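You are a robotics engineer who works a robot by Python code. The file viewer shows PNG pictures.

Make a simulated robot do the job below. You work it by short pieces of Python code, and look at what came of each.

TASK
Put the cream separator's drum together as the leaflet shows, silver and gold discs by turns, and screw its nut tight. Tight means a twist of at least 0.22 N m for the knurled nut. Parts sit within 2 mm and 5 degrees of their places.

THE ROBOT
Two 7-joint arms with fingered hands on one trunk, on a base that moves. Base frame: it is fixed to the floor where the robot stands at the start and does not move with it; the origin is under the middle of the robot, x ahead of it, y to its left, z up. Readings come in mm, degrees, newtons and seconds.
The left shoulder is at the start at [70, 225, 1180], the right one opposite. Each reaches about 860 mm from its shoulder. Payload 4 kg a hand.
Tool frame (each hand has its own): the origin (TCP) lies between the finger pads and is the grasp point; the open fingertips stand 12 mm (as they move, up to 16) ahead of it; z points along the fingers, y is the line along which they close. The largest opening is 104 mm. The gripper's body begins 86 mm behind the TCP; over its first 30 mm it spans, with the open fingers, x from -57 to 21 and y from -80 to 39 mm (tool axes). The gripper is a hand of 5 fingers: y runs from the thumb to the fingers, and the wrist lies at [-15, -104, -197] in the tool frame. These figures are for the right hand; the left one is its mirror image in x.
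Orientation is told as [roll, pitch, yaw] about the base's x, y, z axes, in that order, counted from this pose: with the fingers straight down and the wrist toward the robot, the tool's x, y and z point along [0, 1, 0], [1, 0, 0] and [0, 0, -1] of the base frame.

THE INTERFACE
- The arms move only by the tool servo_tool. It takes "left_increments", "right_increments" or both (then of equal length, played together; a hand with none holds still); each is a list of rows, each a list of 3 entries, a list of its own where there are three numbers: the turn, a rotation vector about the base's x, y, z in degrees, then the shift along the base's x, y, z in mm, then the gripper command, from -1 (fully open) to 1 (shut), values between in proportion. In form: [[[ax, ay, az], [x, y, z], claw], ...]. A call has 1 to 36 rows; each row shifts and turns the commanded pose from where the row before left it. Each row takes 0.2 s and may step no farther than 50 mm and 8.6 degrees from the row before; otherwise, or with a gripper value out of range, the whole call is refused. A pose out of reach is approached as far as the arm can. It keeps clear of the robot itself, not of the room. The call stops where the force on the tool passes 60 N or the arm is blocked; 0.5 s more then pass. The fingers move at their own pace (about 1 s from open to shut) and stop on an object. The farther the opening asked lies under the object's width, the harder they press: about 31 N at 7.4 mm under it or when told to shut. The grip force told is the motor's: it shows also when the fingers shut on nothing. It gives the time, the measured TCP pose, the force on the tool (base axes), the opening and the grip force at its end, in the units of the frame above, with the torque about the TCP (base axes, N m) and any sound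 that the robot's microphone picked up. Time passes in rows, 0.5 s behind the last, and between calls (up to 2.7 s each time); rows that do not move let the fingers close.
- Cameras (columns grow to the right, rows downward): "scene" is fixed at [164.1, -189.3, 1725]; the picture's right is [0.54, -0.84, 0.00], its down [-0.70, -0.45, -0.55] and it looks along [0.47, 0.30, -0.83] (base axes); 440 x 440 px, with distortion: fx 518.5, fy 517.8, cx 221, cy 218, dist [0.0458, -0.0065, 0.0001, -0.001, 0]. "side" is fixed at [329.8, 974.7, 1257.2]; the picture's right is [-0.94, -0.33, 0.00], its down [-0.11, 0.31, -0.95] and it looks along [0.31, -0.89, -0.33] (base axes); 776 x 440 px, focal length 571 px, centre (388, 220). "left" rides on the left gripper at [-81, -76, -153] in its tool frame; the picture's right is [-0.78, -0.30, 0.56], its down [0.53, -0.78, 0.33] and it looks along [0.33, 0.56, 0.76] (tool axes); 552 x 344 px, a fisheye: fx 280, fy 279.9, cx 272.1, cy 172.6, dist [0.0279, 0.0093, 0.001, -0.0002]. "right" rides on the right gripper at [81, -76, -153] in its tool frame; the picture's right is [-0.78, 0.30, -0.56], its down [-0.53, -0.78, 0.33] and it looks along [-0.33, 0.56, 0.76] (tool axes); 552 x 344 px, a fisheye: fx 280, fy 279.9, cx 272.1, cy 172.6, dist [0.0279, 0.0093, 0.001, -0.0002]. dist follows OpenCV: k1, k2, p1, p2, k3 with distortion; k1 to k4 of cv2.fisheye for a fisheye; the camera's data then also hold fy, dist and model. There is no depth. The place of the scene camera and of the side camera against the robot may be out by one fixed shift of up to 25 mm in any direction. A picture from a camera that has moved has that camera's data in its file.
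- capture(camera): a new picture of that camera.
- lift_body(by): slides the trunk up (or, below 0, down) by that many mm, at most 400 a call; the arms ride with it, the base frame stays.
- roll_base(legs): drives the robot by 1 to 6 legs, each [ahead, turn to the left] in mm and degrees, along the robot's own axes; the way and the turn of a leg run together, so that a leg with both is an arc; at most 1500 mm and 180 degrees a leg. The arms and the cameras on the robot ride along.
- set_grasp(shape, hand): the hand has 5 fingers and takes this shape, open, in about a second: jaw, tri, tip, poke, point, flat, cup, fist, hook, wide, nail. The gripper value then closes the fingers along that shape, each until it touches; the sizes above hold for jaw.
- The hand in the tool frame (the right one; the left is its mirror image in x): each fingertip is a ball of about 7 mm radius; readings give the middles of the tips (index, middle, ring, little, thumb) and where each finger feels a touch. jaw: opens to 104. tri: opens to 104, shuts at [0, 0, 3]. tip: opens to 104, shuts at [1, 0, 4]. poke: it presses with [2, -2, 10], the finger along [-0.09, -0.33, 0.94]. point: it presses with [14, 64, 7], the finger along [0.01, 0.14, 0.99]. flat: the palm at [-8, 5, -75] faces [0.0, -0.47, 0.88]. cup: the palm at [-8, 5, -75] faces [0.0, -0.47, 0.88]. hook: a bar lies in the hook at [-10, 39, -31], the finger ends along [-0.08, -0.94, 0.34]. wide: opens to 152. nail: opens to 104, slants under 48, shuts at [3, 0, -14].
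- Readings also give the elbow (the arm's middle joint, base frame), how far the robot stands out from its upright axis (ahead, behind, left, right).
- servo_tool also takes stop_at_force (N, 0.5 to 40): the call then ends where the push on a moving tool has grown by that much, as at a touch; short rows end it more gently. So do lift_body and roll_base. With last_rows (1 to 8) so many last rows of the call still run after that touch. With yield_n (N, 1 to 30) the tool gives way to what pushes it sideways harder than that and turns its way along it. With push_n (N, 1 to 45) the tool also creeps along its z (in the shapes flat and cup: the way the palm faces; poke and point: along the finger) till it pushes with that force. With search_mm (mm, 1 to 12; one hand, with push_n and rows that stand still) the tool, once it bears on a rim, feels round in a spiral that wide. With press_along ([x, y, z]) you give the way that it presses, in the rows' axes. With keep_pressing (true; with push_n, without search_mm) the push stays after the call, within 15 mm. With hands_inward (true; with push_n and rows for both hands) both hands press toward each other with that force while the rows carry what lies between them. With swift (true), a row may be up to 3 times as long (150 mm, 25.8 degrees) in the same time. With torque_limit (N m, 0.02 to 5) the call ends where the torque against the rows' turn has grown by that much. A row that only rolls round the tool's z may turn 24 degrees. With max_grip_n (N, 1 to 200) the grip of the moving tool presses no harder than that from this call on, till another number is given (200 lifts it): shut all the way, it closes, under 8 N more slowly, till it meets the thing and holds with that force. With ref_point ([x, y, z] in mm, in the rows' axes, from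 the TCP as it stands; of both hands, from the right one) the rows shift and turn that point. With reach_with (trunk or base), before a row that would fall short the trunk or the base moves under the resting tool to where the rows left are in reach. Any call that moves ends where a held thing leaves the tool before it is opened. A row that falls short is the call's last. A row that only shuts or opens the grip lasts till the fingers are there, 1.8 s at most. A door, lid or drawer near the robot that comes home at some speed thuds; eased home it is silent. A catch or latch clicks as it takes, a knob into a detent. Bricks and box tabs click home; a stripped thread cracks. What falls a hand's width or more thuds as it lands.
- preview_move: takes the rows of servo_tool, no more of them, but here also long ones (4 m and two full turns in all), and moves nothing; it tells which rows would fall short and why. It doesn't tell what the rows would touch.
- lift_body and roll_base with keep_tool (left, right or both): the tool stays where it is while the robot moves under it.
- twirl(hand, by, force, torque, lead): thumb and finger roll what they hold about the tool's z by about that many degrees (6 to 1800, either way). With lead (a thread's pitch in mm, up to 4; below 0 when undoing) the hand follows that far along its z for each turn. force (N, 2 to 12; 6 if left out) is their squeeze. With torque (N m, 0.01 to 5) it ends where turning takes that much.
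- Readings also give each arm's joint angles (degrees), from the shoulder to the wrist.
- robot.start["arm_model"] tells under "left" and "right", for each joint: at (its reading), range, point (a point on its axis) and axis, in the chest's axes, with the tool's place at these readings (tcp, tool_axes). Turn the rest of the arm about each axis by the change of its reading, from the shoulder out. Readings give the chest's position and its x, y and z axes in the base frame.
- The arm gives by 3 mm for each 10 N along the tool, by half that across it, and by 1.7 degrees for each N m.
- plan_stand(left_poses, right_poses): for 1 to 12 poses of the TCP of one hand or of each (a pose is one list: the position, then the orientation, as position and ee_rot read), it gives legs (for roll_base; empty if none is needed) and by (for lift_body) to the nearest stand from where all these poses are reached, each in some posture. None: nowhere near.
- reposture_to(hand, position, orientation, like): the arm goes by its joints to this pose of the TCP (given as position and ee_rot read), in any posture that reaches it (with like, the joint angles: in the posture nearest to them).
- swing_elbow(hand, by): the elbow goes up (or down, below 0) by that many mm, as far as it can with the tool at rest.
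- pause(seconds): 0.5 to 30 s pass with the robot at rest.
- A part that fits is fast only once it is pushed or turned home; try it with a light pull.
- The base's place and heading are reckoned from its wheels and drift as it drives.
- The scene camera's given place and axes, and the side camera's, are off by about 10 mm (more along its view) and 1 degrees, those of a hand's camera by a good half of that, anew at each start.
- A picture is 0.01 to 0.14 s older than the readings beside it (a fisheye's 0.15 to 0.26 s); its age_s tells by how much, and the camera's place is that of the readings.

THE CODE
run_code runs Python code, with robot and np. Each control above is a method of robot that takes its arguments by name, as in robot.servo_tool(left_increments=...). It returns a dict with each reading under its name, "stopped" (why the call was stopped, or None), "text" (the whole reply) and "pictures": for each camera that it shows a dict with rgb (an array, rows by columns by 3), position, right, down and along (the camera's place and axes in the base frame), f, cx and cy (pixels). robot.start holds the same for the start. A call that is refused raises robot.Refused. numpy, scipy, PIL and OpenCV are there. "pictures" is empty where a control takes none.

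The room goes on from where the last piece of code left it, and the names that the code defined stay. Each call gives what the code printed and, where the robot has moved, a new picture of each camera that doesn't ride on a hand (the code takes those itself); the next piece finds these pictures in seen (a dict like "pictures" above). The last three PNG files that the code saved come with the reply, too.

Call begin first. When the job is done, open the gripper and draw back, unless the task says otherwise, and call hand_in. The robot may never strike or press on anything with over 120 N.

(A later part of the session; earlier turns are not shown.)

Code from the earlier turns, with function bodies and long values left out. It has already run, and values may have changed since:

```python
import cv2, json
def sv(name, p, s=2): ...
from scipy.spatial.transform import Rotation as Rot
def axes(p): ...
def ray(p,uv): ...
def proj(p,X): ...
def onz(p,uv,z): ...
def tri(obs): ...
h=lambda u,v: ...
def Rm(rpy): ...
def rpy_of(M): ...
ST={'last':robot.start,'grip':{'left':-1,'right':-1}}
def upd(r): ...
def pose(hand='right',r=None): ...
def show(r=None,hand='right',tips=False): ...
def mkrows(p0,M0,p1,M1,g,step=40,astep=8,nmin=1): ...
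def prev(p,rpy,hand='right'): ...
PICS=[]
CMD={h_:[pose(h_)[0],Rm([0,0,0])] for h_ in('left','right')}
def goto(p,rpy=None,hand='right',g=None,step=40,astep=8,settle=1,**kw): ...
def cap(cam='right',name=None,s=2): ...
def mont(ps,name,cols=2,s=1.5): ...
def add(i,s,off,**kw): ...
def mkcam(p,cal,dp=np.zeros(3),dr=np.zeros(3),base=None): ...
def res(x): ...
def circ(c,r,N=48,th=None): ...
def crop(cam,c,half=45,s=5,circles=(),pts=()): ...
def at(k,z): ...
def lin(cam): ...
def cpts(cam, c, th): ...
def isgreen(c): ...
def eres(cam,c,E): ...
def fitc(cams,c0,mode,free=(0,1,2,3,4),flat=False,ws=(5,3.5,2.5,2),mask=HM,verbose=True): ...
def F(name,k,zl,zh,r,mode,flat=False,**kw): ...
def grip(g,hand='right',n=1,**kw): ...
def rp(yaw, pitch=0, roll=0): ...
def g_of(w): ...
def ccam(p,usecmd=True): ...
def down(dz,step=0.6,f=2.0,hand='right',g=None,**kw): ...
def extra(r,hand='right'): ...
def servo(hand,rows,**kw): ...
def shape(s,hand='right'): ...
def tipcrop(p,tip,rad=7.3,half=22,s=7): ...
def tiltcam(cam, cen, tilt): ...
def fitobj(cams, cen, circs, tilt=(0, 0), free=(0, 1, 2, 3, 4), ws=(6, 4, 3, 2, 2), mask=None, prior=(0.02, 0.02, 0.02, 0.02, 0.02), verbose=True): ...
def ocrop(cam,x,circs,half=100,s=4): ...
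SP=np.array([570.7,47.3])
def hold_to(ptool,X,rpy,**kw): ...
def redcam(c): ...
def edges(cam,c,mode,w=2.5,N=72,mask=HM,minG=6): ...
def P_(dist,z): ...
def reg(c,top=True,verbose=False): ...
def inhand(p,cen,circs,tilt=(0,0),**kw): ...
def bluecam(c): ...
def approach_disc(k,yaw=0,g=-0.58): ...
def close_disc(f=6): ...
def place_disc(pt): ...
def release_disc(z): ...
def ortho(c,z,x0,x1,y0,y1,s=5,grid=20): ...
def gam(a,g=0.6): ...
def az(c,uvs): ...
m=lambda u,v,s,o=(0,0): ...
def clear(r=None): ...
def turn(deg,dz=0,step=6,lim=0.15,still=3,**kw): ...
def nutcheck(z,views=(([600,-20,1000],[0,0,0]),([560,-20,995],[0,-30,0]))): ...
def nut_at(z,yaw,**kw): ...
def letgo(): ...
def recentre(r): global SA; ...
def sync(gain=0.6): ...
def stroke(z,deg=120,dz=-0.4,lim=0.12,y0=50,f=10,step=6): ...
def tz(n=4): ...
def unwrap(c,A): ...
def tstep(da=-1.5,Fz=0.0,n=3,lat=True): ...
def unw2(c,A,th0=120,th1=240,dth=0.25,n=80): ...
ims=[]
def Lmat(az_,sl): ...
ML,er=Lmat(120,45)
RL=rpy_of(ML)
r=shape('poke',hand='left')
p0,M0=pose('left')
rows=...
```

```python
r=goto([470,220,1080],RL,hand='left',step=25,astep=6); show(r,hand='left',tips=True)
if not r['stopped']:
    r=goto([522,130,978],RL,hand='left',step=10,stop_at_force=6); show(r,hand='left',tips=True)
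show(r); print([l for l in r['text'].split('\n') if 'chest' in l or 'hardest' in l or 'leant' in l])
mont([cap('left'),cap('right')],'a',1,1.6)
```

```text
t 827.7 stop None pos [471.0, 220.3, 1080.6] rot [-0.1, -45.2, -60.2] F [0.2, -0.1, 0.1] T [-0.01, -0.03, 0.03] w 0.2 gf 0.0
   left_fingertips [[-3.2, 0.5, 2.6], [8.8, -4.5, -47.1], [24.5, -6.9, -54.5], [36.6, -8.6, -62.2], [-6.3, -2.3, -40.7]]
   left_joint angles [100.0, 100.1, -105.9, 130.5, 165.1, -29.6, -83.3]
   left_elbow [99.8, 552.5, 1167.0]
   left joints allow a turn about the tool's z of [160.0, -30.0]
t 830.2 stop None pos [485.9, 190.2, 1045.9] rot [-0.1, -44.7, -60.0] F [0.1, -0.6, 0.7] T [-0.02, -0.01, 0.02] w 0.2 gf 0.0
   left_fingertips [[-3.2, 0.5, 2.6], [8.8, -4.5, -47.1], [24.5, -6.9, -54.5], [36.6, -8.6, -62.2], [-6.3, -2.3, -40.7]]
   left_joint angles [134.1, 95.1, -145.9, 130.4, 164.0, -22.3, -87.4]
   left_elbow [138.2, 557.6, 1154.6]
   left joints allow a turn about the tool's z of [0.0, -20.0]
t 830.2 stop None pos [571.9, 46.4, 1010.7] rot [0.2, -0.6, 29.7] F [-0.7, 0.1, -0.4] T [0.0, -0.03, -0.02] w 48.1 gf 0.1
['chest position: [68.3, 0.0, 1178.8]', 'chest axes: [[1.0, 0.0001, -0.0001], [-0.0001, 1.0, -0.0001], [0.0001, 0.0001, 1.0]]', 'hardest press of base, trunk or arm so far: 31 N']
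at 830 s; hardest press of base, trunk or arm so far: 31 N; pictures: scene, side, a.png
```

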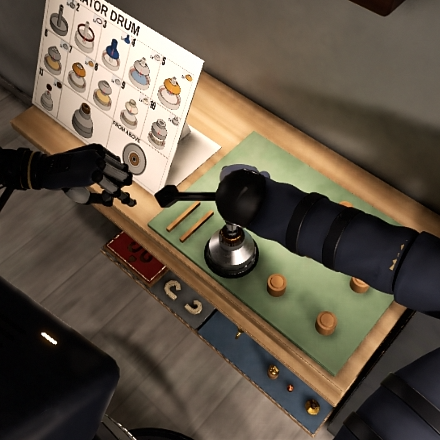

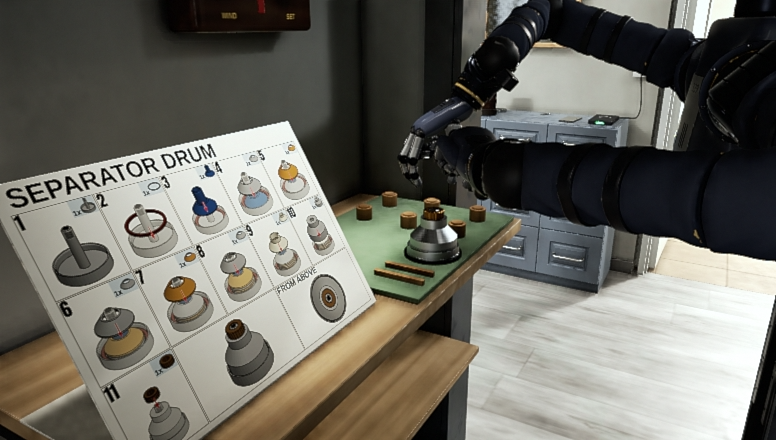

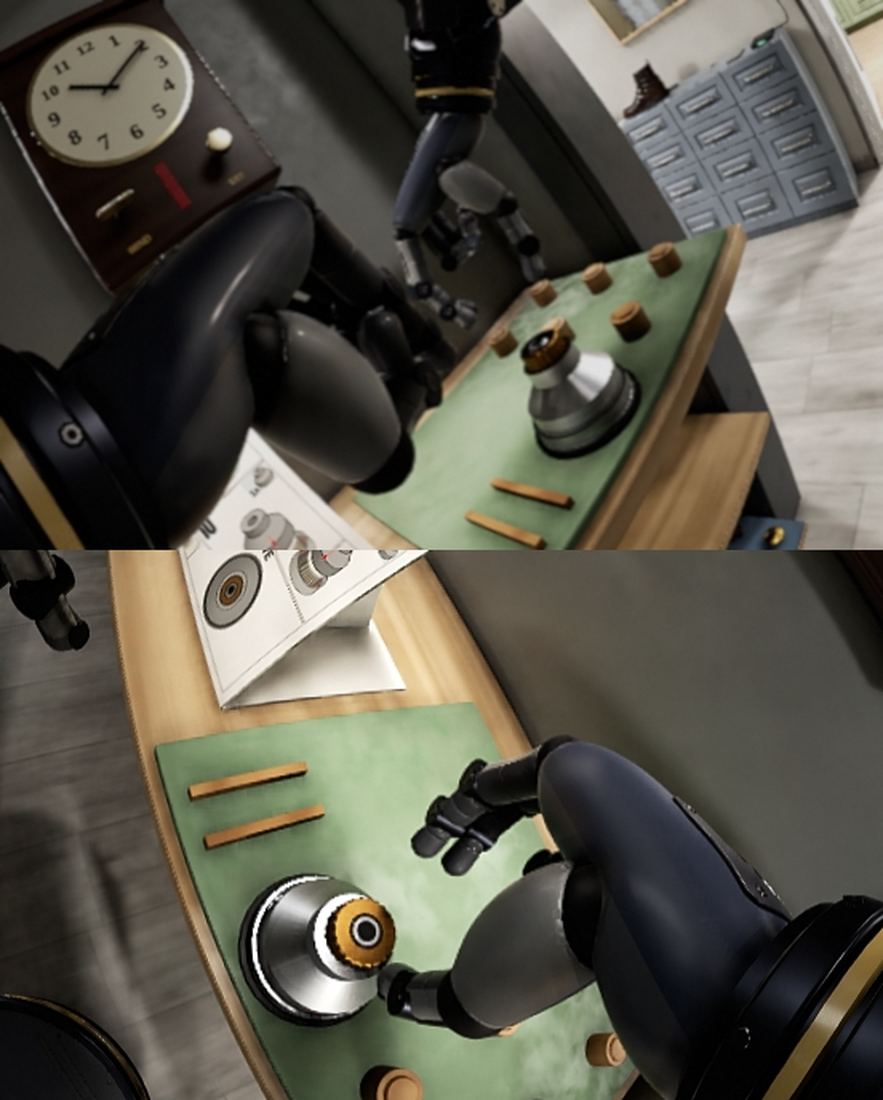

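```python
print(r['text'])
for j in robot.start['arm_model']['left']['joints'] if isinstance(robot.start['arm_model']['left'],dict) and 'joints' in robot.start['arm_model']['left'] else [robot.start['arm_model']['left']]: print(j)
print(CMD['left'])
prev([522,130,978],RL,hand='left')
prev([550,82,922],RL,hand='left')
```

```text
t: 830.2
left_position: [485.9, 190.2, 1045.9]
left_ee_rot: [-0.1, -44.7, -60.0]
left_wrist_force: [0.1, -0.6, 0.7]
left_torque: [-0.02, -0.01, 0.02]
left_gripper_width: 0.2
left_gripper_force: 0.0
left_shape: poke
left_fingertips: [[-3.2, 0.5, 2.6], [8.8, -4.5, -47.1], [24.5, -6.9, -54.5], [36.6, -8.6, -62.2], [-6.3, -2.3, -40.7]]
left_joint angles: [134.1, 95.1, -145.9, 130.4, 164.0, -22.3, -87.4]
left_elbow: [138.2, 557.6, 1154.6]
left hand out of reach, approached as far as the arm can: row 6 (row 6: joint 3, 5 at its end (1 is at the shoulder); short by 11.0 mm and 0.0 degrees)
right_position: [571.9, 46.4, 1010.7]
right_ee_rot: [0.2, -0.6, 29.7]
right_wrist_force: [-0.7, 0.1, -0.4]
right_torque: [0.0, -0.03, -0.02]
right_gripper_width: 48.1
right_gripper_force: 0.1
right_shape: tri
right_fingertips: [[9.0, 30.7, 3.9], [-8.3, 30.5, 3.7], [-25.3, -6.3, -54.8], [-37.1, -8.9, -62.1], [0.8, -32.3, 2.7]]
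right_joint angles: [109.3, 19.9, -105.8, 109.2, -111.6, 57.8, -110.0]
right_elbow: [440.1, -318.4, 1276.6]
left joints allow a turn about the tool's z of: [0.0, -20.0]
trunk travel left (down, up): [-673.0, 267.0]
robot x, y, heading: [72.8, 0.8, 0.0]
stands out: [567.0, 270.0, 625.0, 384.0]
chest position: [68.3, 0.0, 1178.8]
chest axes: [[1.0, 0.0001, -0.0001], [-0.0001, 1.0, -0.0001], [0.0001, 0.0001, 1.0]]
hardest press of base, trunk or arm so far: 31 N
{'at': [73.91, 43.36, -36.43, 102.9, 56.37, -106.45, 36.78], 'range': [[-66.0, 170.0], [-23.0, 147.0], [-147.0, 147.0], [2.0, 144.0], [-164.0, 164.0], [-115.0, 115.0], [-172.0, 172.0]], 'point': [[69.8, 155.0, 0.1], [69.8, 225.0, 0.1], [138.9, 293.0, -19.9], [312.6, 443.0, -53.2], [372.9, 397.5, 14.1], [466.4, 276.5, 159.3], [499.4, 276.5, 115.3]], 'axis': [[0.0, -1.0, 0.0], [0.277, 0.0, 0.9609], [-0.6985, -0.6866, 0.2014], [0.3664, -0.585, -0.7236], [-0.4432, 0.574, -0.6885], [-0.4783, -0.801, -0.3599], [-0.6016, 0.0003, 0.7988]], 'slides': [False, False, False, False, False, False, False], 'tcp': [570.7, 261.4, -38.0], 'tool_axes': [[0.0, 1.0, -0.0003], [1.0, 0.0, -0.0003], [-0.0003, -0.0003, -1.0]]}
[array([ 485.9,  190.2, 1045.9]), array([[ 0.87,  0.35,  0.35],
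       [ 0.5 , -0.61, -0.61],
       [ 0.  ,  0.71, -0.71]])]
[522, 130, 978] [  0. -45. -60.] left hand would fall short: row 1, 2, 3 (row 1: joint 3, 5 at its end (1 is at the shoulder); short by 32.0 mm and 0.0 degrees; another posture of the arm reaches the last pose; with reach_with the robot looks for a place from which the rows are in reach)
left fingertips at the last pose, as now bent (base frame): [[521.0, 126.0, 977.0], [512.0, 165.0, 1009.0], [522.0, 180.0, 1013.0], [529.0, 192.0, 1016.0], [501.0, 154.0, 1006.0]]
[550, 82, 922] [  0. -45. -60.] left hand would fall short: row 1, 2, 3, 4, 5 (row 1: joint 3, 5 at its end (1 is at the shoulder); short by 34.0 mm and 0.0 degrees; another posture of the arm reaches the last pose; with reach_with the robot looks for a place from which the rows are in reach)
left fingertips at the last pose, as now bent (base frame): [[549.0, 79.0, 921.0], [540.0, 118.0, 953.0], [550.0, 132.0, 957.0], [557.0, 144.0, 960.0], [529.0, 106.0, 949.0]]
at 830 s; hardest press of base, trunk or arm so far: 31 N; pictures: scene, side
```

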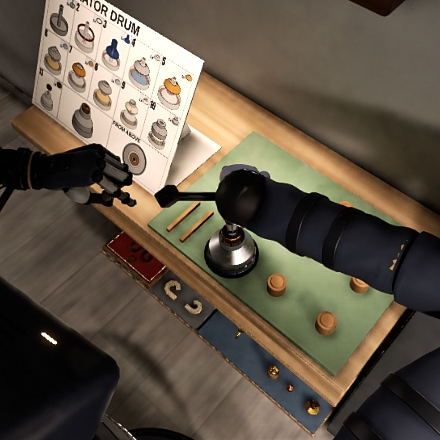

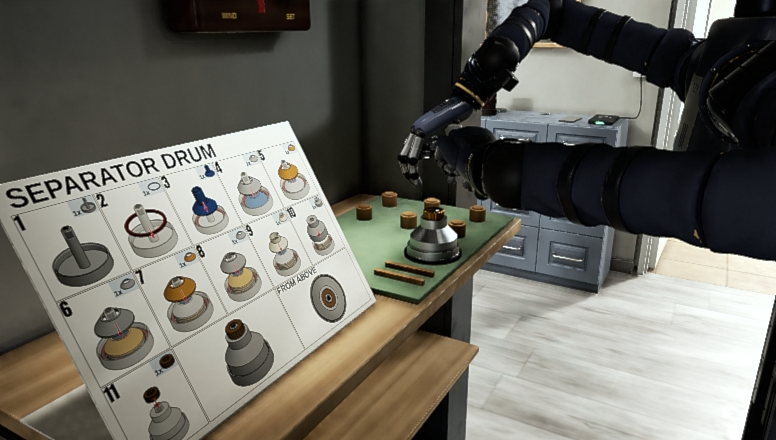

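```python
from scipy.optimize import least_squares
AM=robot.start['arm_model']['left']; CH=np.array(ST['last']['chest position'])
def fkL(q):
    R_=np.eye(3); t_=np.zeros(3); pts=[]
    for i in range(7):
        p=np.array(AM['point'][i]); a=np.array(AM['axis'][i]); a=a/np.linalg.norm(a)
        pts.append(R_@p+t_+CH)
        Ri=Rot.from_rotvec(a*np.radians(q[i]-AM['at'][i])).as_matrix()
        t_=t_+R_@(p-Ri@p); R_=R_@Ri
    return R_@np.array(AM['tcp'])+t_+CH, R_@np.array(AM['tool_axes']).T, np.array(pts)
q0=np.array(ST['last']['left_joint angles']); P_0,M_0,pts=fkL(q0); print(P_0,rpy_of(M_0),pts[3])
RG=np.array(AM['range'])
def ikL(P,M,ez,qs):
    def f(q):
        p,R_,pts=fkL(q); return np.r_[p-P,300*Rot.from_matrix(R_@M.T).as_rotvec(),0.3*(pts[3][2]-ez)]
    s=least_squares(f,np.clip(qs,RG[:,0]+1,RG[:,1]-1),bounds=(RG[:,0],RG[:,1])); return s.x,np.abs(s.fun).max(),fkL(s.x)[2]
for az_,sl in [(120,45),(120,55),(135,45),(135,55),(120,65)]:
    M_,e_=Lmat(az_,sl)
    for ez in (1100,1160,1220,1280):
        for qs in (np.array([77,80,-31,130,91,-102,46.]),np.array([70,50,-70,110,20,30,40.])):
            q,e,pts=ikL(np.r_[SP,921]+e_*41,M_,ez,qs)
            if e<1: print(az_,sl,ez,q.round(),'margin',np.minimum(q-RG[:,0],RG[:,1]-q).min().round(),'elbow',pts[3].round(),'wrist',pts[5].round())
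```

```text
[ 484.73  189.85 1047.84] [ -0.06 -44.71 -60.1 ] [ 136.63  554.72 1154.26]
120 45 1100 [ 63.  63. -95. 116.  54.  12.  10.] margin 28.0 elbow [ 287.  509. 1100.] wrist [457. 275. 987.]
120 45 1100 [ 63.  63. -95. 116.  54.  12.  10.] margin 28.0 elbow [ 287.  509. 1100.] wrist [457. 275. 987.]
120 45 1160 [  88.   58. -126.  116.   79.   25.   -7.] margin 21.0 elbow [ 325.  497. 1160.] wrist [457. 275. 987.]
120 45 1160 [  88.   58. -126.  116.   79.   25.   -7.] margin 21.0 elbow [ 325.  497. 1160.] wrist [457. 275. 987.]
120 55 1100 [ 62.  62. -87. 118.  87.  -5. -20.] margin 26.0 elbow [ 290.  508. 1100.] wrist [ 464.  262. 1023.]
120 55 1100 [ 62.  62. -87. 118. -93.   5. 160.] margin 12.0 elbow [ 290.  508. 1100.] wrist [ 464.  262. 1023.]
120 55 1160 [  87.   60. -117.  118.   93.    8.  -19.] margin 26.0 elbow [ 320.  501. 1160.] wrist [ 464.  262. 1023.]
120 55 1160 [  87.   60. -117.  118.  -87.   -8.  161.] margin 11.0 elbow [ 320.  501. 1160.] wrist [ 464.  262. 1023.]
120 55 1220 [ 105.   51. -141.  118.   96.   22.  -14.] margin 6.0 elbow [ 351.  474. 1220.] wrist [ 464.  262. 1023.]
120 55 1220 [ 105.   51. -141.  118.  -84.  -22.  166.] margin 6.0 elbow [ 351.  474. 1220.] wrist [ 464.  262. 1023.]
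135 45 1100 [  64.   62. -102.  126.  -52.  -28.  117.] margin 18.0 elbow [ 293.  506. 1100.] wrist [401. 238. 987.]
135 45 1100 [  64.   62. -102.  126.  -52.  -28.  117.] margin 18.0 elbow [ 293.  506. 1100.] wrist [401. 238. 987.]
135 45 1160 [  88.   55. -131.  126.  -58.  -40.  132.] margin 16.0 elbow [ 338.  488. 1160.] wrist [401. 238. 987.]
135 45 1160 [  88.   55. -131.  126.  -58.  -40.  132.] margin 16.0 elbow [ 338.  488. 1160.] wrist [401. 238. 987.]
135 55 1100 [ 64.  61. -94. 128. -12. -25.  82.] margin 16.0 elbow [ 295.  505. 1100.] wrist [ 412.  227. 1023.]
135 55 1100 [ 64.  61. -94. 128. -12. -25.  82.] margin 16.0 elbow [ 295.  505. 1100.] wrist [ 412.  227. 1023.]
135 55 1160 [  88.   57. -122.  128.  -30.  -30.  109.] margin 16.0 elbow [ 330.  494. 1160.] wrist [ 412.  227. 1023.]
135 55 1160 [  88.   57. -122.  128.  -30.  -30.  109.] margin 16.0 elbow [ 330.  494. 1160.] wrist [ 412.  227. 1023.]
135 55 1220 [ 104.   48. -143.  128.  -41.  -39.  129.] margin 4.0 elbow [ 364.  463. 1220.] wrist [ 412.  227. 1023.]
135 55 1220 [ 104.   48. -143.  128.  -41.  -39.  129.] margin 4.0 elbow [ 364.  463. 1220.] wrist [ 412.  227. 1023.]
120 65 1100 [ 64.  60. -83. 119.  71. -21.  -1.] margin 25.0 elbow [ 304.  500. 1100.] wrist [ 474.  244. 1056.]
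120 65 1160 [  86.   59. -110.  119.   59.  -10.   19.] margin 25.0 elbow [ 326.  497. 1160.] wrist [ 474.  244. 1056.]
120 65 1220 [ 105.   52. -133.  119.  -41.   -6.  126.] margin 14.0 elbow [ 349.  476. 1220.] wrist [ 474.  244. 1056.]
120 65 1220 [ 105.   52. -133.  119.  -41.   -6.  126.] margin 14.0 elbow [ 349.  476. 1220.] wrist [ 474.  244. 1056.]
at 830 s; hardest press of base, trunk or arm so far: 31 N; pictures: none, as the robot has not moved
```

```python
r=goto([460,235,1095],RL,hand='left',step=20); show(r,hand='left',tips=True)
qa=np.array(r['left_joint angles'])
W=np.array([470,200,1080.])
for ez in (1120,1160):
    qb,e,pts=ikL(W,ML,ez,np.array([63,63,-95,116,54,12,10.])); print(ez,qb.round(),e,pts[3].round())
    for s in np.linspace(0,1,7):
        p,R_,pts=fkL(qa+(qb-qa)*s); print('  ',p.round(),rpy_of(R_).round(),'cam',(p+R_@[-81,-76,-153]).round(),'elbow',pts[3].round(),'wrist',pts[5].round())
```

```text
t 831.6 stop None pos [460.2, 236.0, 1096.1] rot [-0.2, -44.6, -59.9] F [-0.3, 0.5, -0.3] T [0.02, 0.0, -0.01] w 0.2 gf 0.0
   left_fingertips [[-3.2, 0.5, 2.6], [8.8, -4.5, -47.1], [24.5, -6.9, -54.5], [36.6, -8.6, -62.2], [-6.3, -2.3, -40.7]]
   left_joint angles [127.5, 107.0, -124.0, 130.4, 148.3, -37.8, -64.6]
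   left_elbow [81.2, 543.7, 1118.8]
   left joints allow a turn about the tool's z of [160.0, -30.0]
1120 [ 140.  103. -141.  133.  -36.   29.  116.] 2.8421709430404007e-13 [ 109.  549. 1120.]
   [ 458.  236. 1097.] [ -0. -45. -60.] cam [ 308.  336. 1152.] elbow [  81.  545. 1121.] wrist [ 366.  428. 1164.]
   [ 508.  272. 1073.] [ -1. -39. -42.] cam [ 340.  317. 1145.] elbow [  86.  546. 1120.] wrist [ 368.  422. 1160.]
   [ 547.  296. 1091.] [  0. -45. -30.] cam [ 367.  307. 1146.] elbow [  91.  547. 1119.] wrist [ 370.  416. 1157.]
   [ 560.  292. 1130.] [ -0. -56. -28.] cam [ 373.  300. 1153.] elbow [  96.  547. 1119.] wrist [ 372.  410. 1154.]
   [ 543.  258. 1155.] [  2. -63. -39.] cam [ 358.  296. 1155.] elbow [ 100.  548. 1119.] wrist [ 374.  404. 1151.]
   [ 506.  217. 1138.] [  5. -60. -55.] cam [ 334.  296. 1146.] elbow [ 105.  549. 1119.] wrist [ 375.  398. 1148.]
   [ 470.  200. 1080.] [  0. -45. -60.] cam [ 319.  300. 1134.] elbow [ 109.  549. 1120.] wrist [ 376.  392. 1146.]
1160 [ 110.   99. -116.  133.  -20.   25.  102.] 1.1368683772161603e-13 [ 111.  554. 1160.]
   [ 458.  236. 1097.] [ -0. -45. -60.] cam [ 308.  336. 1152.] elbow [  81.  545. 1121.] wrist [ 366.  428. 1164.]
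   [ 503.  271. 1069.] [ -1. -38. -43.] cam [ 337.  319. 1145.] elbow [  85.  547. 1129.] wrist [ 367.  423. 1162.]
   [ 540.  297. 1079.] [  1. -41. -32.] cam [ 362.  309. 1143.] elbow [  89.  549. 1136.] wrist [ 369.  417. 1159.]
   [ 557.  296. 1109.] [  3. -50. -30.] cam [ 372.  302. 1147.] elbow [  94.  551. 1143.] wrist [ 371.  411. 1156.]
   [ 547.  266. 1133.] [  4. -57. -38.] cam [ 361.  297. 1149.] elbow [  99.  552. 1149.] wrist [ 373.  405. 1153.]
   [ 513.  225. 1125.] [  4. -56. -51.] cam [ 339.  296. 1144.] elbow [ 105.  553. 1155.] wrist [ 375.  399. 1150.]
   [ 470.  200. 1080.] [ -0. -45. -60.] cam [ 319.  300. 1134.] elbow [ 111.  554. 1160.] wrist [ 376.  392. 1146.]
at 832 s; hardest press of base, trunk or arm so far: 31 N; pictures: scene, side
```

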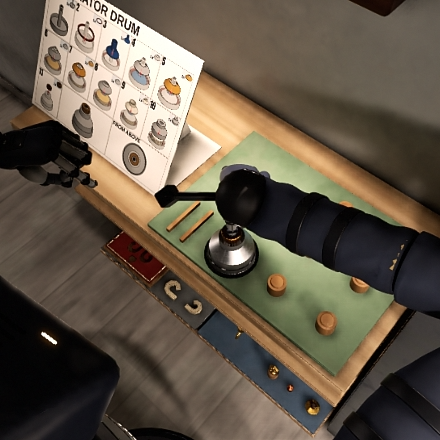

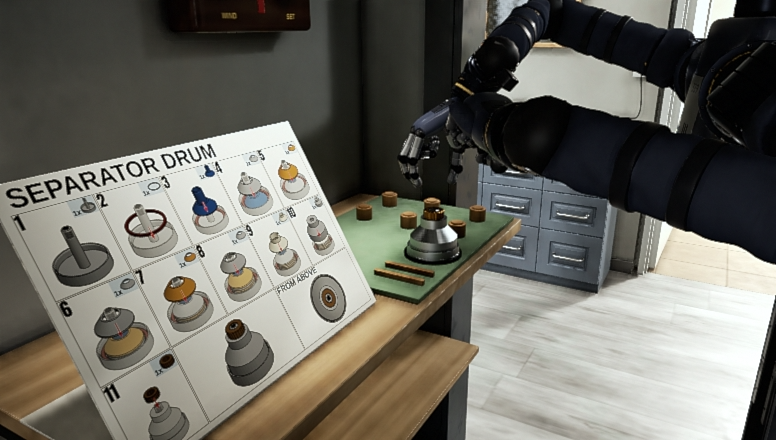

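```python
for W in (np.array([510,110,1010.]),np.array([500,90,1040.])):
  for ez in (1130,1170):
    qb,e,pts=ikL(W,ML,ez,np.array([63,63,-95,116,54,12,10.])); print(W,ez,qb.round(),round(e,2),pts[3].round())
    for s in np.linspace(0,1,7):
        p,R_,pts=fkL(qa+(qb-qa)*s); print('  ',p.round(),rpy_of(R_).round(),'cam',(p+R_@[-81,-76,-153]).round(),'elbow',pts[3].round(),'wrist',pts[5].round())
```

```text
[ 510.  110. 1010.] 1130 [ 58.  76. -77. 130.  -8.   5.  79.] 0.0 [ 224.  540. 1130.]
   [ 458.  236. 1097.] [ -0. -45. -60.] cam [ 308.  336. 1152.] elbow [  81.  545. 1121.] wrist [ 366.  428. 1164.]
   [ 492.  262. 1049.] [  1. -32. -49.] cam [ 335.  317. 1138.] elbow [  97.  552. 1149.] wrist [ 376.  416. 1162.]
   [ 526.  275. 1029.] [  5. -28. -43.] cam [ 362.  298. 1121.] elbow [ 121.  555. 1168.] wrist [ 389.  398. 1155.]
   [ 553.  260. 1026.] [  9. -31. -42.] cam [ 382.  275. 1106.] elbow [ 149.  555. 1176.] wrist [ 401.  377. 1142.]
   [ 562.  218. 1028.] [  9. -37. -46.] cam [ 387.  250. 1093.] elbow [ 179.  553. 1172.] wrist [ 411.  352. 1123.]
   [ 547.  162. 1025.] [  6. -42. -53.] cam [ 378.  227. 1080.] elbow [ 205.  548. 1156.] wrist [ 416.  327. 1101.]
   [ 510.  110. 1010.] [  0. -45. -60.] cam [ 359.  210. 1064.] elbow [ 224.  540. 1130.] wrist [ 416.  302. 1076.]
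[ 510.  110. 1010.] 1170 [  89.   75. -112.  130.   56.    9.   18.] 0.0 [ 239.  540. 1170.]
   [ 458.  236. 1097.] [ -0. -45. -60.] cam [ 308.  336. 1152.] elbow [  81.  545. 1121.] wrist [ 366.  428. 1164.]
   [ 486.  243. 1060.] [ -1. -36. -53.] cam [ 331.  316. 1139.] elbow [ 100.  552. 1144.] wrist [ 378.  413. 1157.]
   [ 511.  243. 1036.] [  2. -32. -49.] cam [ 351.  296. 1123.] elbow [ 124.  555. 1161.] wrist [ 390.  395. 1147.]
   [ 530.  230. 1023.] [  4. -32. -48.] cam [ 367.  274. 1106.] elbow [ 151.  555. 1173.] wrist [ 401.  375. 1134.]
   [ 540.  201. 1016.] [  5. -35. -50.] cam [ 374.  252. 1091.] elbow [ 181.  553. 1179.] wrist [ 410.  352. 1117.]
   [ 535.  159. 1013.] [  4. -40. -54.] cam [ 371.  230. 1077.] elbow [ 210.  548. 1178.] wrist [ 415.  328. 1097.]
   [ 510.  110. 1010.] [  0. -45. -60.] cam [ 359.  210. 1064.] elbow [ 239.  540. 1170.] wrist [ 416.  302. 1076.]
[ 500.   90. 1040.] 1130 [ 59.  75. -73. 135.  84.  -4.  -9.] 0.0 [ 232.  538. 1130.]
   [ 458.  236. 1097.] [ -0. -45. -60.] cam [ 308.  336. 1152.] elbow [  81.  545. 1121.] wrist [ 366.  428. 1164.]
   [ 475.  236. 1071.] [  1. -37. -57.] cam [ 322.  318. 1147.] elbow [  98.  552. 1150.] wrist [ 375.  412. 1167.]
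   [ 490.  226. 1052.] [  3. -32. -56.] cam [ 336.  296. 1137.] elbow [ 123.  555. 1169.] wrist [ 386.  390. 1164.]
   [ 502.  204. 1039.] [  5. -31. -57.] cam [ 347.  271. 1125.] elbow [ 153.  555. 1177.] wrist [ 397.  364. 1155.]
   [ 509.  171. 1032.] [  5. -33. -58.] cam [ 354.  243. 1113.] elbow [ 184.  552. 1172.] wrist [ 405.  336. 1141.]
   [ 508.  131. 1032.] [  4. -38. -60.] cam [ 354.  215. 1102.] elbow [ 211.  547. 1156.] wrist [ 408.  308. 1124.]
   [ 500.   90. 1040.] [ -0. -45. -60.] cam [ 349.  190. 1094.] elbow [ 232.  538. 1130.] wrist [ 406.  282. 1106.]
[ 500.   90. 1040.] 1170 [  88.   75. -104.  135.   97.    3.  -19.] 0.0 [ 243.  538. 1170.]
   [ 458.  236. 1097.] [ -0. -45. -60.] cam [ 308.  336. 1152.] elbow [  81.  545. 1121.] wrist [ 366.  428. 1164.]
   [ 477.  230. 1075.] [  0. -39. -57.] cam [ 324.  315. 1146.] elbow [ 101.  552. 1144.] wrist [ 376.  410. 1163.]
   [ 493.  218. 1058.] [  1. -36. -55.] cam [ 338.  292. 1136.] elbow [ 125.  555. 1163.] wrist [ 387.  388. 1157.]
   [ 505.  198. 1046.] [  3. -35. -55.] cam [ 349.  268. 1125.] elbow [ 153.  555. 1175.] wrist [ 396.  364. 1148.]
   [ 512.  169. 1039.] [  3. -36. -56.] cam [ 355.  242. 1113.] elbow [ 183.  553. 1180.] wrist [ 403.  338. 1136.]
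   [ 511.  132. 1037.] [  2. -40. -58.] cam [ 355.  216. 1103.] elbow [ 213.  547. 1179.] wrist [ 407.  311. 1122.]
   [ 500.   90. 1040.] [  0. -45. -60.] cam [ 349.  190. 1094.] elbow [ 243.  538. 1170.] wrist [ 406.  282. 1106.]
at 832 s; hardest press of base, trunk or arm so far: 31 N; pictures: none, as the robot has not moved
```

```python
r=goto([565,-50,1050],[0,0,5]); show(r)
r=upd(robot.reposture_to(hand='left',position=[500,90,1040],orientation=[float(x) for x in RL],like=[80,75,-96,135,90,2,-14])); show(r,hand='left',tips=True); print([l for l in r['text'].split('\n') if 'chest p' in l or 'hardest' in l or 'leant' in l or 'reach' in l])
CMD['left']=[np.array([500,90,1040.]),ML.copy()]
tipL=np.array(r['left_fingertips'][0])
def Lto(X,**kw): return goto(np.array(X)-ML@tipL,RL,hand='left',**kw)
SP2=np.array([570.2,47.3])
Cb=np.r_[SP2,921.2]+er*40.6     # ball centre when touching the cone
din=-(er*0.5+np.array([0,0,0.866]))
print(Cb)
prev(Cb-ML@tipL,RL,hand='left')
r=Lto(Cb+er*35+[0,0,55],step=15); show(r,hand='left',tips=True)
r=Lto(Cb-din*25,step=8,stop_at_force=4); show(r,hand='left',tips=True); print([l for l in r['text'].split('\n') if 'chest p' in l or 'hardest' in l or 'leant' in l or 'reach' in l])
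mont([gam(cap('left')['rgb'],0.7),gam(cap('right')['rgb'],0.8)],'a',1,1.6)
```

```text
t 833.0 stop None pos [566.0, -48.3, 1050.0] rot [-0.2, 0.2, 4.8] F [-0.9, 0.3, 0.3] T [-0.05, -0.03, -0.01] w 48.1 gf 0.1
t 835.1 stop None pos [498.8, 89.3, 1039.6] rot [0.1, -44.9, -60.0] F [0.1, 0.1, 0.3] T [-0.02, -0.01, -0.02] w 0.2 gf 0.1
   left_fingertips [[-3.2, 0.5, 2.6], [8.8, -4.5, -47.1], [24.5, -6.9, -54.5], [36.6, -8.6, -62.2], [-6.3, -2.3, -40.7]]
   left_joint angles [85.4, 75.3, -101.2, 135.2, 105.4, 2.3, -27.4]
   left_elbow [241.0, 538.4, 1164.2]
['chest position: [70.4, 0.1, 1175.7]', 'hardest press of base, trunk or arm so far: 31 N']
[549.9   82.46 921.2 ]
[551.58  85.96 922.68] [  0. -45. -60.] every row is in reach
left fingertips at the last pose, as now bent (base frame): [[551.0, 83.0, 921.0], [543.0, 123.0, 954.0], [553.0, 137.0, 957.0], [560.0, 149.0, 961.0], [532.0, 111.0, 950.0]]
t 836.7 stop None pos [534.2, 117.1, 978.3] rot [-0.1, -45.0, -60.1] F [-0.5, 0.3, -0.2] T [-0.02, -0.02, -0.02] w 0.2 gf 0.2
   left_fingertips [[-3.2, 0.5, 2.6], [8.8, -4.5, -47.1], [24.5, -6.9, -54.5], [36.6, -8.6, -62.2], [-6.3, -2.3, -40.7]]
   left_joint angles [93.3, 70.5, -121.2, 123.2, 58.7, 16.4, 14.8]
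   left_elbow [268.6, 532.0, 1175.3]
   left joints allow a turn about the tool's z of [260.0, 0.0]
t 838.7 stop None pos [546.5, 96.5, 943.6] rot [-0.1, -45.0, -60.1] F [-0.2, 0.3, 0.0] T [0.04, -0.02, -0.02] w 0.2 gf 0.1
   left_fingertips [[-3.2, 0.5, 2.6], [8.8, -4.5, -47.1], [24.5, -6.9, -54.5], [36.6, -8.6, -62.2], [-6.3, -2.3, -40.7]]
   left_joint angles [82.7, 65.0, -114.6, 118.8, 66.5, 17.3, 3.9]
   left_elbow [292.5, 515.6, 1150.5]
   left joints allow a turn about the tool's z of [260.0, 0.0]
['chest position: [70.5, 0.0, 1175.6]', 'hardest press of base, trunk or arm so far: 31 N']
at 839 s; hardest press of base, trunk or arm so far: 31 N; pictures: scene, side, a.png
```

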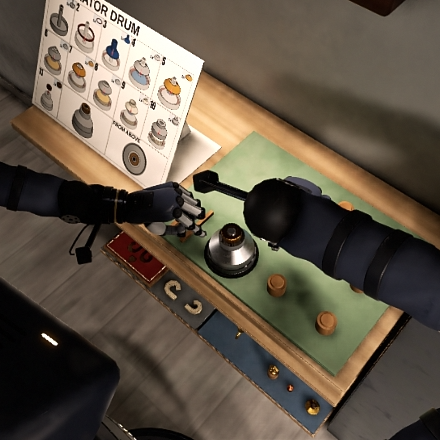

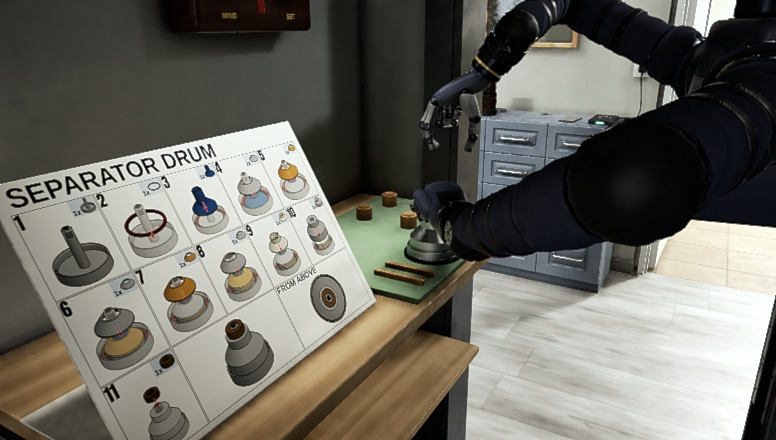

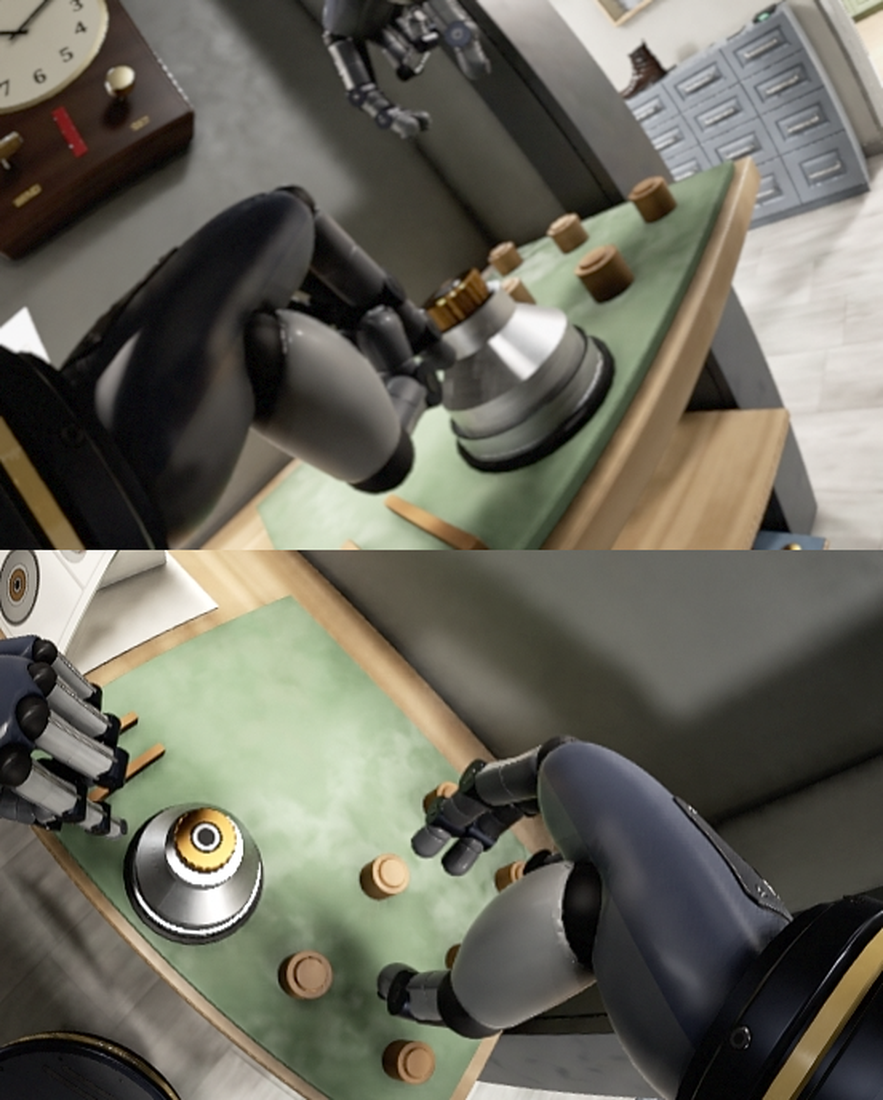

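```python
def lstep(d,n=1,still=2,**kw):
    r=servo('left',[[[0,0,0],list(np.array(d,float)/n),-1.0]]*n+[[[0,0,0],[0,0,0],-1.0]]*still,**kw)
    print('L',r['left_position'],'F',r.get('left_mean force',r['left_wrist_force']),'tip',r['left_fingertips'][0],r.get('left_touch'),r['stopped']); return r
cl0=cap('left')
r=Lto(Cb-din*8,step=6,stop_at_force=3); show(r,hand='left')
r=lstep(din*14,n=14,still=0,stop_at_force=2.5)
for k in range(8):
    r=lstep(np.array([0,0,-1.2])-er*0.45,n=2,still=3)
    F_=np.array(r['left_mean force'])
    if F_[2]>11 or np.linalg.norm(F_)>15: break
cl1=cap('left')
mont([gam(cl0['rgb'][140:310,230:400],0.7),gam(cl1['rgb'][140:310,230:400],0.7)],'a',2,4.5)
```

```text
t 839.8 stop None pos [549.0, 88.7, 928.9] rot [-0.1, -45.0, -60.1] F [-0.3, 0.1, 0.2] T [0.03, 0.0, 0.02] w 0.2 gf 0.0
L [551.1, 85.8, 919.1] F [-0.4, 1.4, 4.5] tip [-3.2, 0.5, 2.6] None None
L [550.8, 85.6, 918.7] F [-3.31, 6.13, 9.42] tip [-3.2, 0.5, 2.6] None None
L [551.5, 85.8, 919.5] F [-3.24, 7.67, 10.86] tip [-3.2, 0.5, 2.6] [[-5.6, 2.2, 10.1], None, None, None, None] None
L [551.6, 85.4, 919.5] F [-3.15, 7.87, 11.39] tip [-3.2, 0.5, 2.6] [[-5.8, 2.8, 10.1], None, None, None, None] None
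at 846 s; hardest press of base, trunk or arm so far: 31 N; pictures: scene, side, a.png
```

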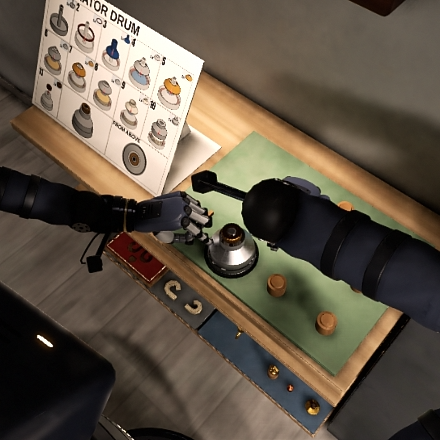

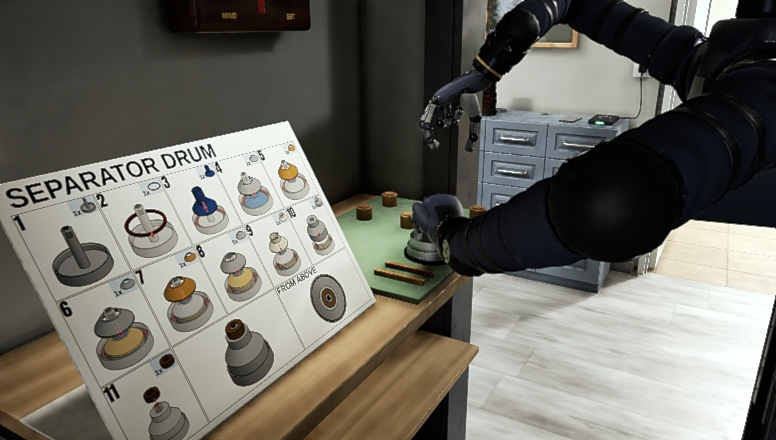

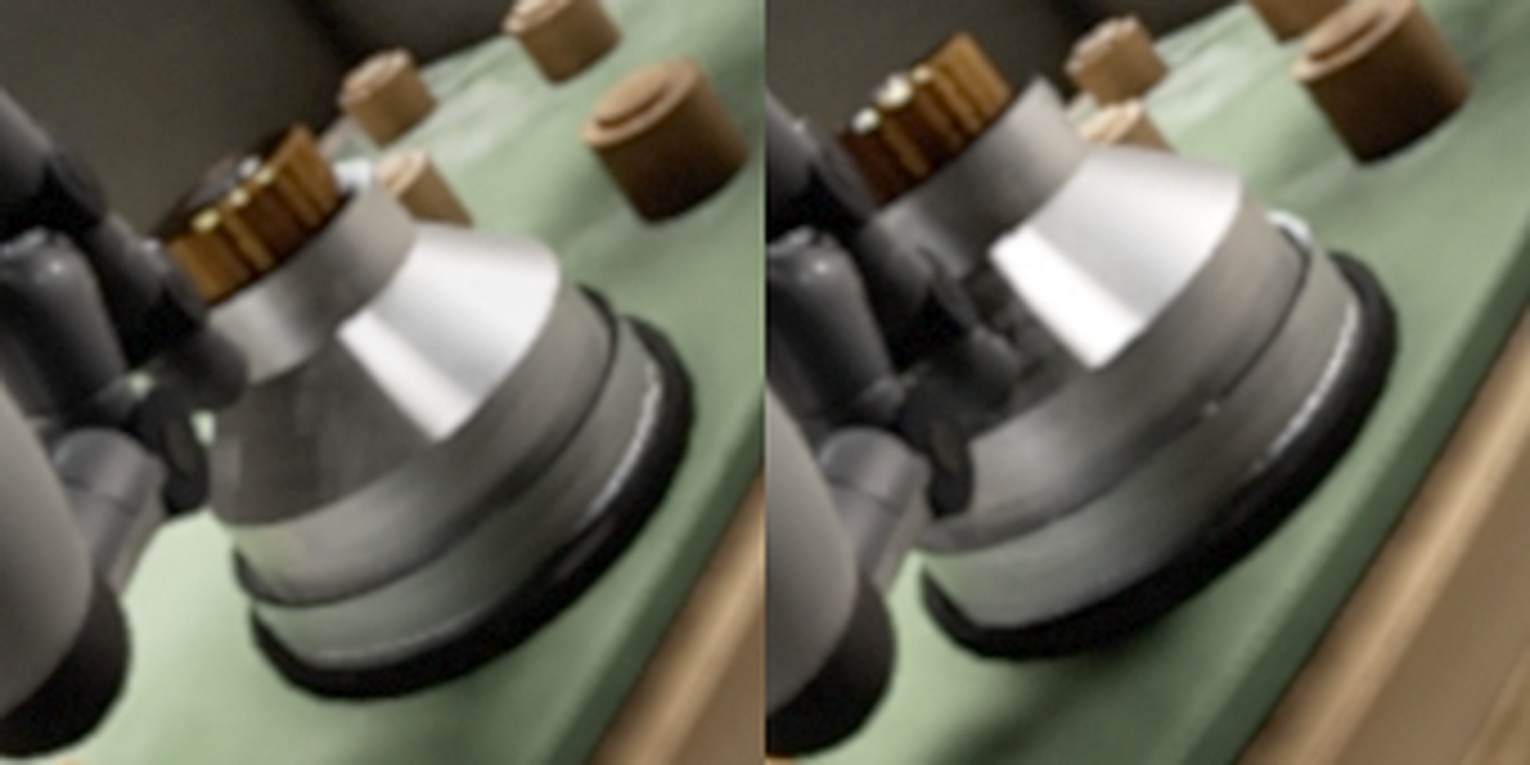

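```python
def LF():
    r=ST['last']; return r.get('left_mean force',r['left_wrist_force'])
r=goto([570,47,1020],[0,-0.6,30],g=0.08,step=12); show(r); print('left F',LF(),r['left_position'])
q=reg(ccam(cap()),top=False); print('drum shift',q['shift'])
r=nut_at(965,30,step=8,stop_at_force=4); show(r); print('left F',LF())
SA=np.array([570.3,47.1])
r=nut_at(944.5,30,step=5,stop_at_force=4); sync(); r=nut_at(944.5,30); show(r); print('left F',LF())
print('free',tz(2))
r=grip(1,n=3,max_grip_n=30); show(r,tips=True)
print('gripped',tz(2),'left F',LF())
e0=cap('left'); mont([gam(e0['rgb'],0.7),gam(cap()['rgb'],0.8)],'a',1,1.8)
```

```text
t 848.8 stop None pos [570.2, 45.7, 1020.9] rot [-0.2, -0.7, 30.0] F [0.0, 0.0, -0.2] T [0.0, -0.02, 0.01] w 48.1 gf 0.1
left F [-7.0, 12.6, 14.9] [551.7, 85.3, 919.2]
drum shift [1.55 0.3 ]
t 851.0 stop None pos [571.0, 46.7, 977.9] rot [-0.2, -0.7, 30.1] F [0.4, -0.2, 0.1] T [-0.01, -0.05, -0.03] w 48.1 gf 0.0
left F [-6.6, 11.5, 14.8]
t 852.8 stop None pos [570.9, 49.0, 955.4] rot [-0.3, -0.8, 30.1] F [0.8, -0.5, 0.0] T [0.03, 0.01, 0.01] w 48.1 gf 0.0
left F [-6.8, 11.1, 14.7]
free (-0.005, array([ 0.14,  0.06, -0.26]))
t 855.5 stop None pos [571.8, 49.9, 965.9] rot [0.1, -1.4, 30.0] F [1.8, -0.6, 23.7] T [0.45, -0.05, -0.19] w 15.9 gf 26.8
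   right_mean force [0.54, 0.71, 5.28]
   right_fingertips [[10.0, 10.7, 4.2], [-7.9, 16.7, 5.3], [-25.3, -6.3, -54.8], [-37.1, -8.9, -62.1], [-0.4, -17.3, 2.8]]
   right_touch [[6.6, 11.8, 12.4], [-4.7, 15.5, 11.7], None, None, [-4.6, -19.8, 11.3]]
   right_joint angles [104.1, 19.1, -108.5, 109.1, -119.8, 56.0, -106.1]
   right_elbow [449.0, -316.4, 1250.6]
   right joints allow a turn about the tool's z of [330.0, -30.0]
gripped (0.025, array([ 0.81, -8.  , 15.07])) left F [-3.28, 6.32, 8.05]
at 857 s; hardest press of base, trunk or arm so far: 31 N; pictures: scene, side, a.png
```

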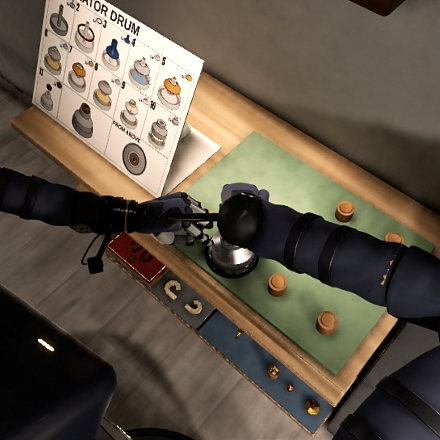

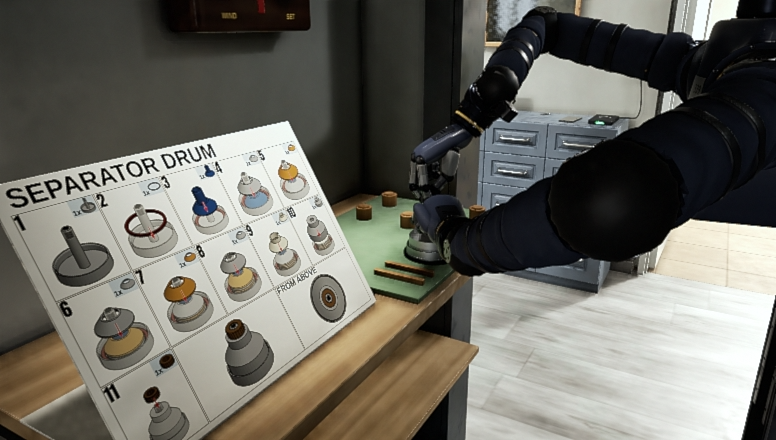

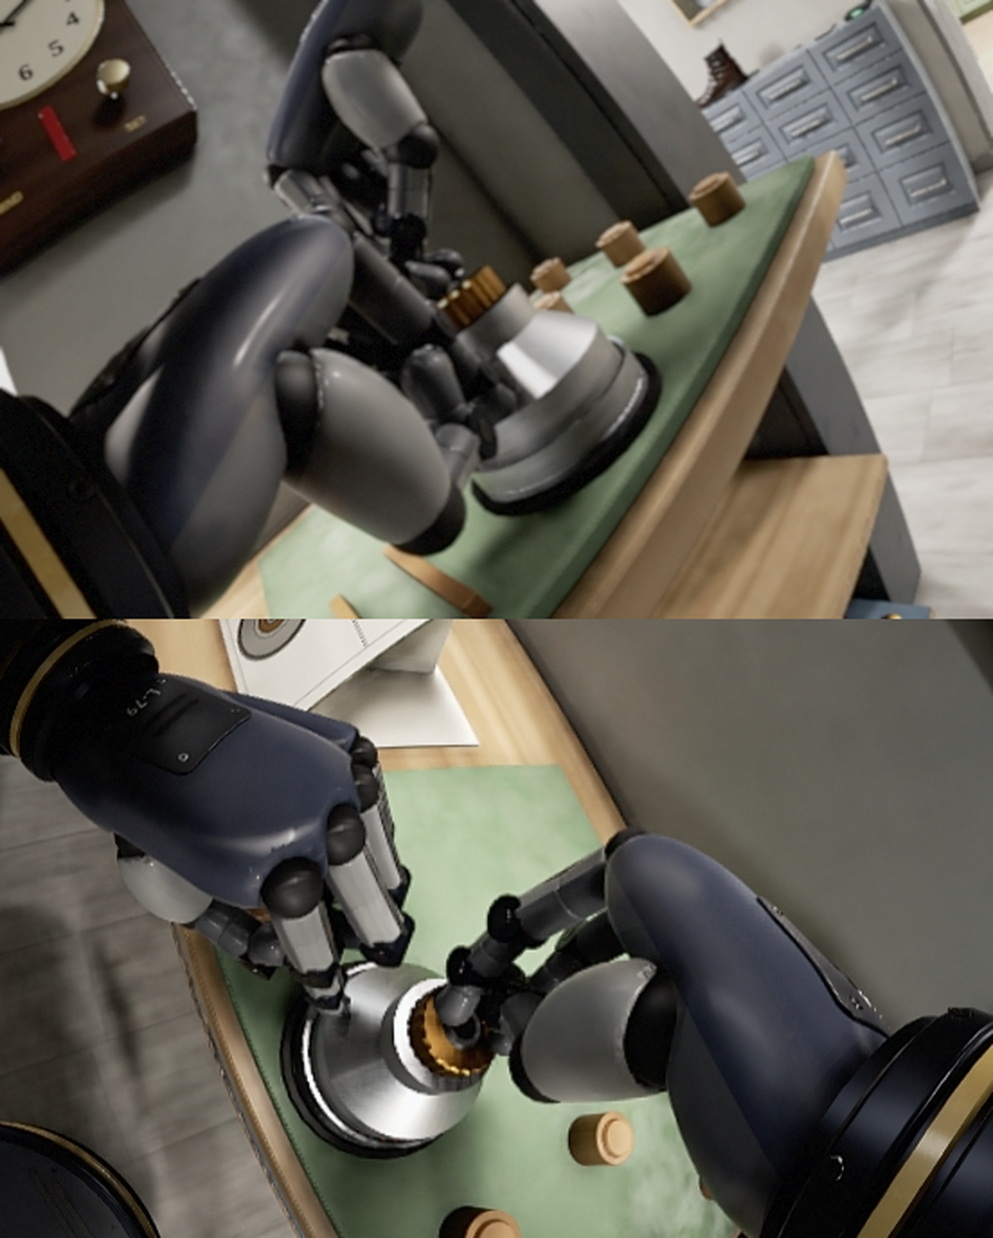

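```python
print(CMD['right'][0])
CMD['right'][1]=Rm([0,-0.6,30])@np.eye(3) if np.degrees(Rot.from_matrix(CMD['right'][1]@Rm([0,-0.6,30]).T).magnitude())<0.01 else CMD['right'][1]
r=servo('right',[[[0,0,0],[0,0,6],1.0]]*4); show(r)
r=grip(0.08,n=3); show(r,tips=True); print('left F',LF(),r['left_position'])
r=nut_at(965,30,step=8); 
r=nut_at(943.5,30,step=5,stop_at_force=4); sync(); r=nut_at(943.5,30,settle=3); show(r,tips=True); print('left F',LF(),CMD['right'][0])
e0=cap('left'); e1=cap()
mont([gam(e0['rgb'][100:300,190:390],0.6),gam(e1['rgb'][140:340,130:330],0.7)],'a',2,4)
```

```text
[571.25  50.1  965.4 ]
t 857.4 stop stopped in row 1 (right hand): the held thing left the tool; the commanded pose is now the measured one pos [572.8, 42.6, 966.4] rot [0.0, -1.2, 29.9] F [0.3, -1.3, 4.1] T [0.04, -0.04, -0.02] w 0.0 gf 29.8
t 860.1 stop None pos [572.9, 44.9, 967.2] rot [-0.1, -1.2, 29.9] F [-0.5, -0.1, 0.6] T [0.0, -0.02, 0.0] w 45.5 gf 0.0
   right_mean force [-0.04, 0.04, 0.02]
   right_fingertips [[9.2, 31.0, 4.2], [-8.4, 30.3, 3.7], [-24.7, -7.5, -55.6], [-38.0, -7.5, -62.0], [-0.8, -30.4, 3.3]]
   right_joint angles [104.5, 19.5, -108.4, 109.6, -119.6, 56.4, -106.2]
   right_elbow [446.5, -316.0, 1250.7]
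   right joints allow a turn about the tool's z of [330.0, -30.0]
left F [-1.42, 2.36, 3.18] [552.6, 85.6, 918.8]
t 863.1 stop None pos [572.3, 47.8, 956.7] rot [-0.2, -0.7, 29.8] F [0.5, -0.2, -0.1] T [-0.01, 0.03, -0.02] w 45.5 gf 0.0
   right_mean force [0.24, -0.08, 0.05]
   right_fingertips [[9.2, 31.0, 4.2], [-8.4, 30.3, 3.7], [-24.7, -7.5, -55.6], [-38.0, -7.5, -62.0], [-0.8, -30.4, 3.3]]
   right_joint angles [103.4, 18.8, -108.8, 109.2, -120.6, 56.5, -105.6]
   right_elbow [451.5, -312.7, 1246.3]
   right joints allow a turn about the tool's z of [330.0, -30.0]
left F [-1.37, 2.35, 3.11] [570.42  47.57 955.64]
at 863 s; hardest press of base, trunk or arm so far: 31 N; pictures: scene, side, a.png
```

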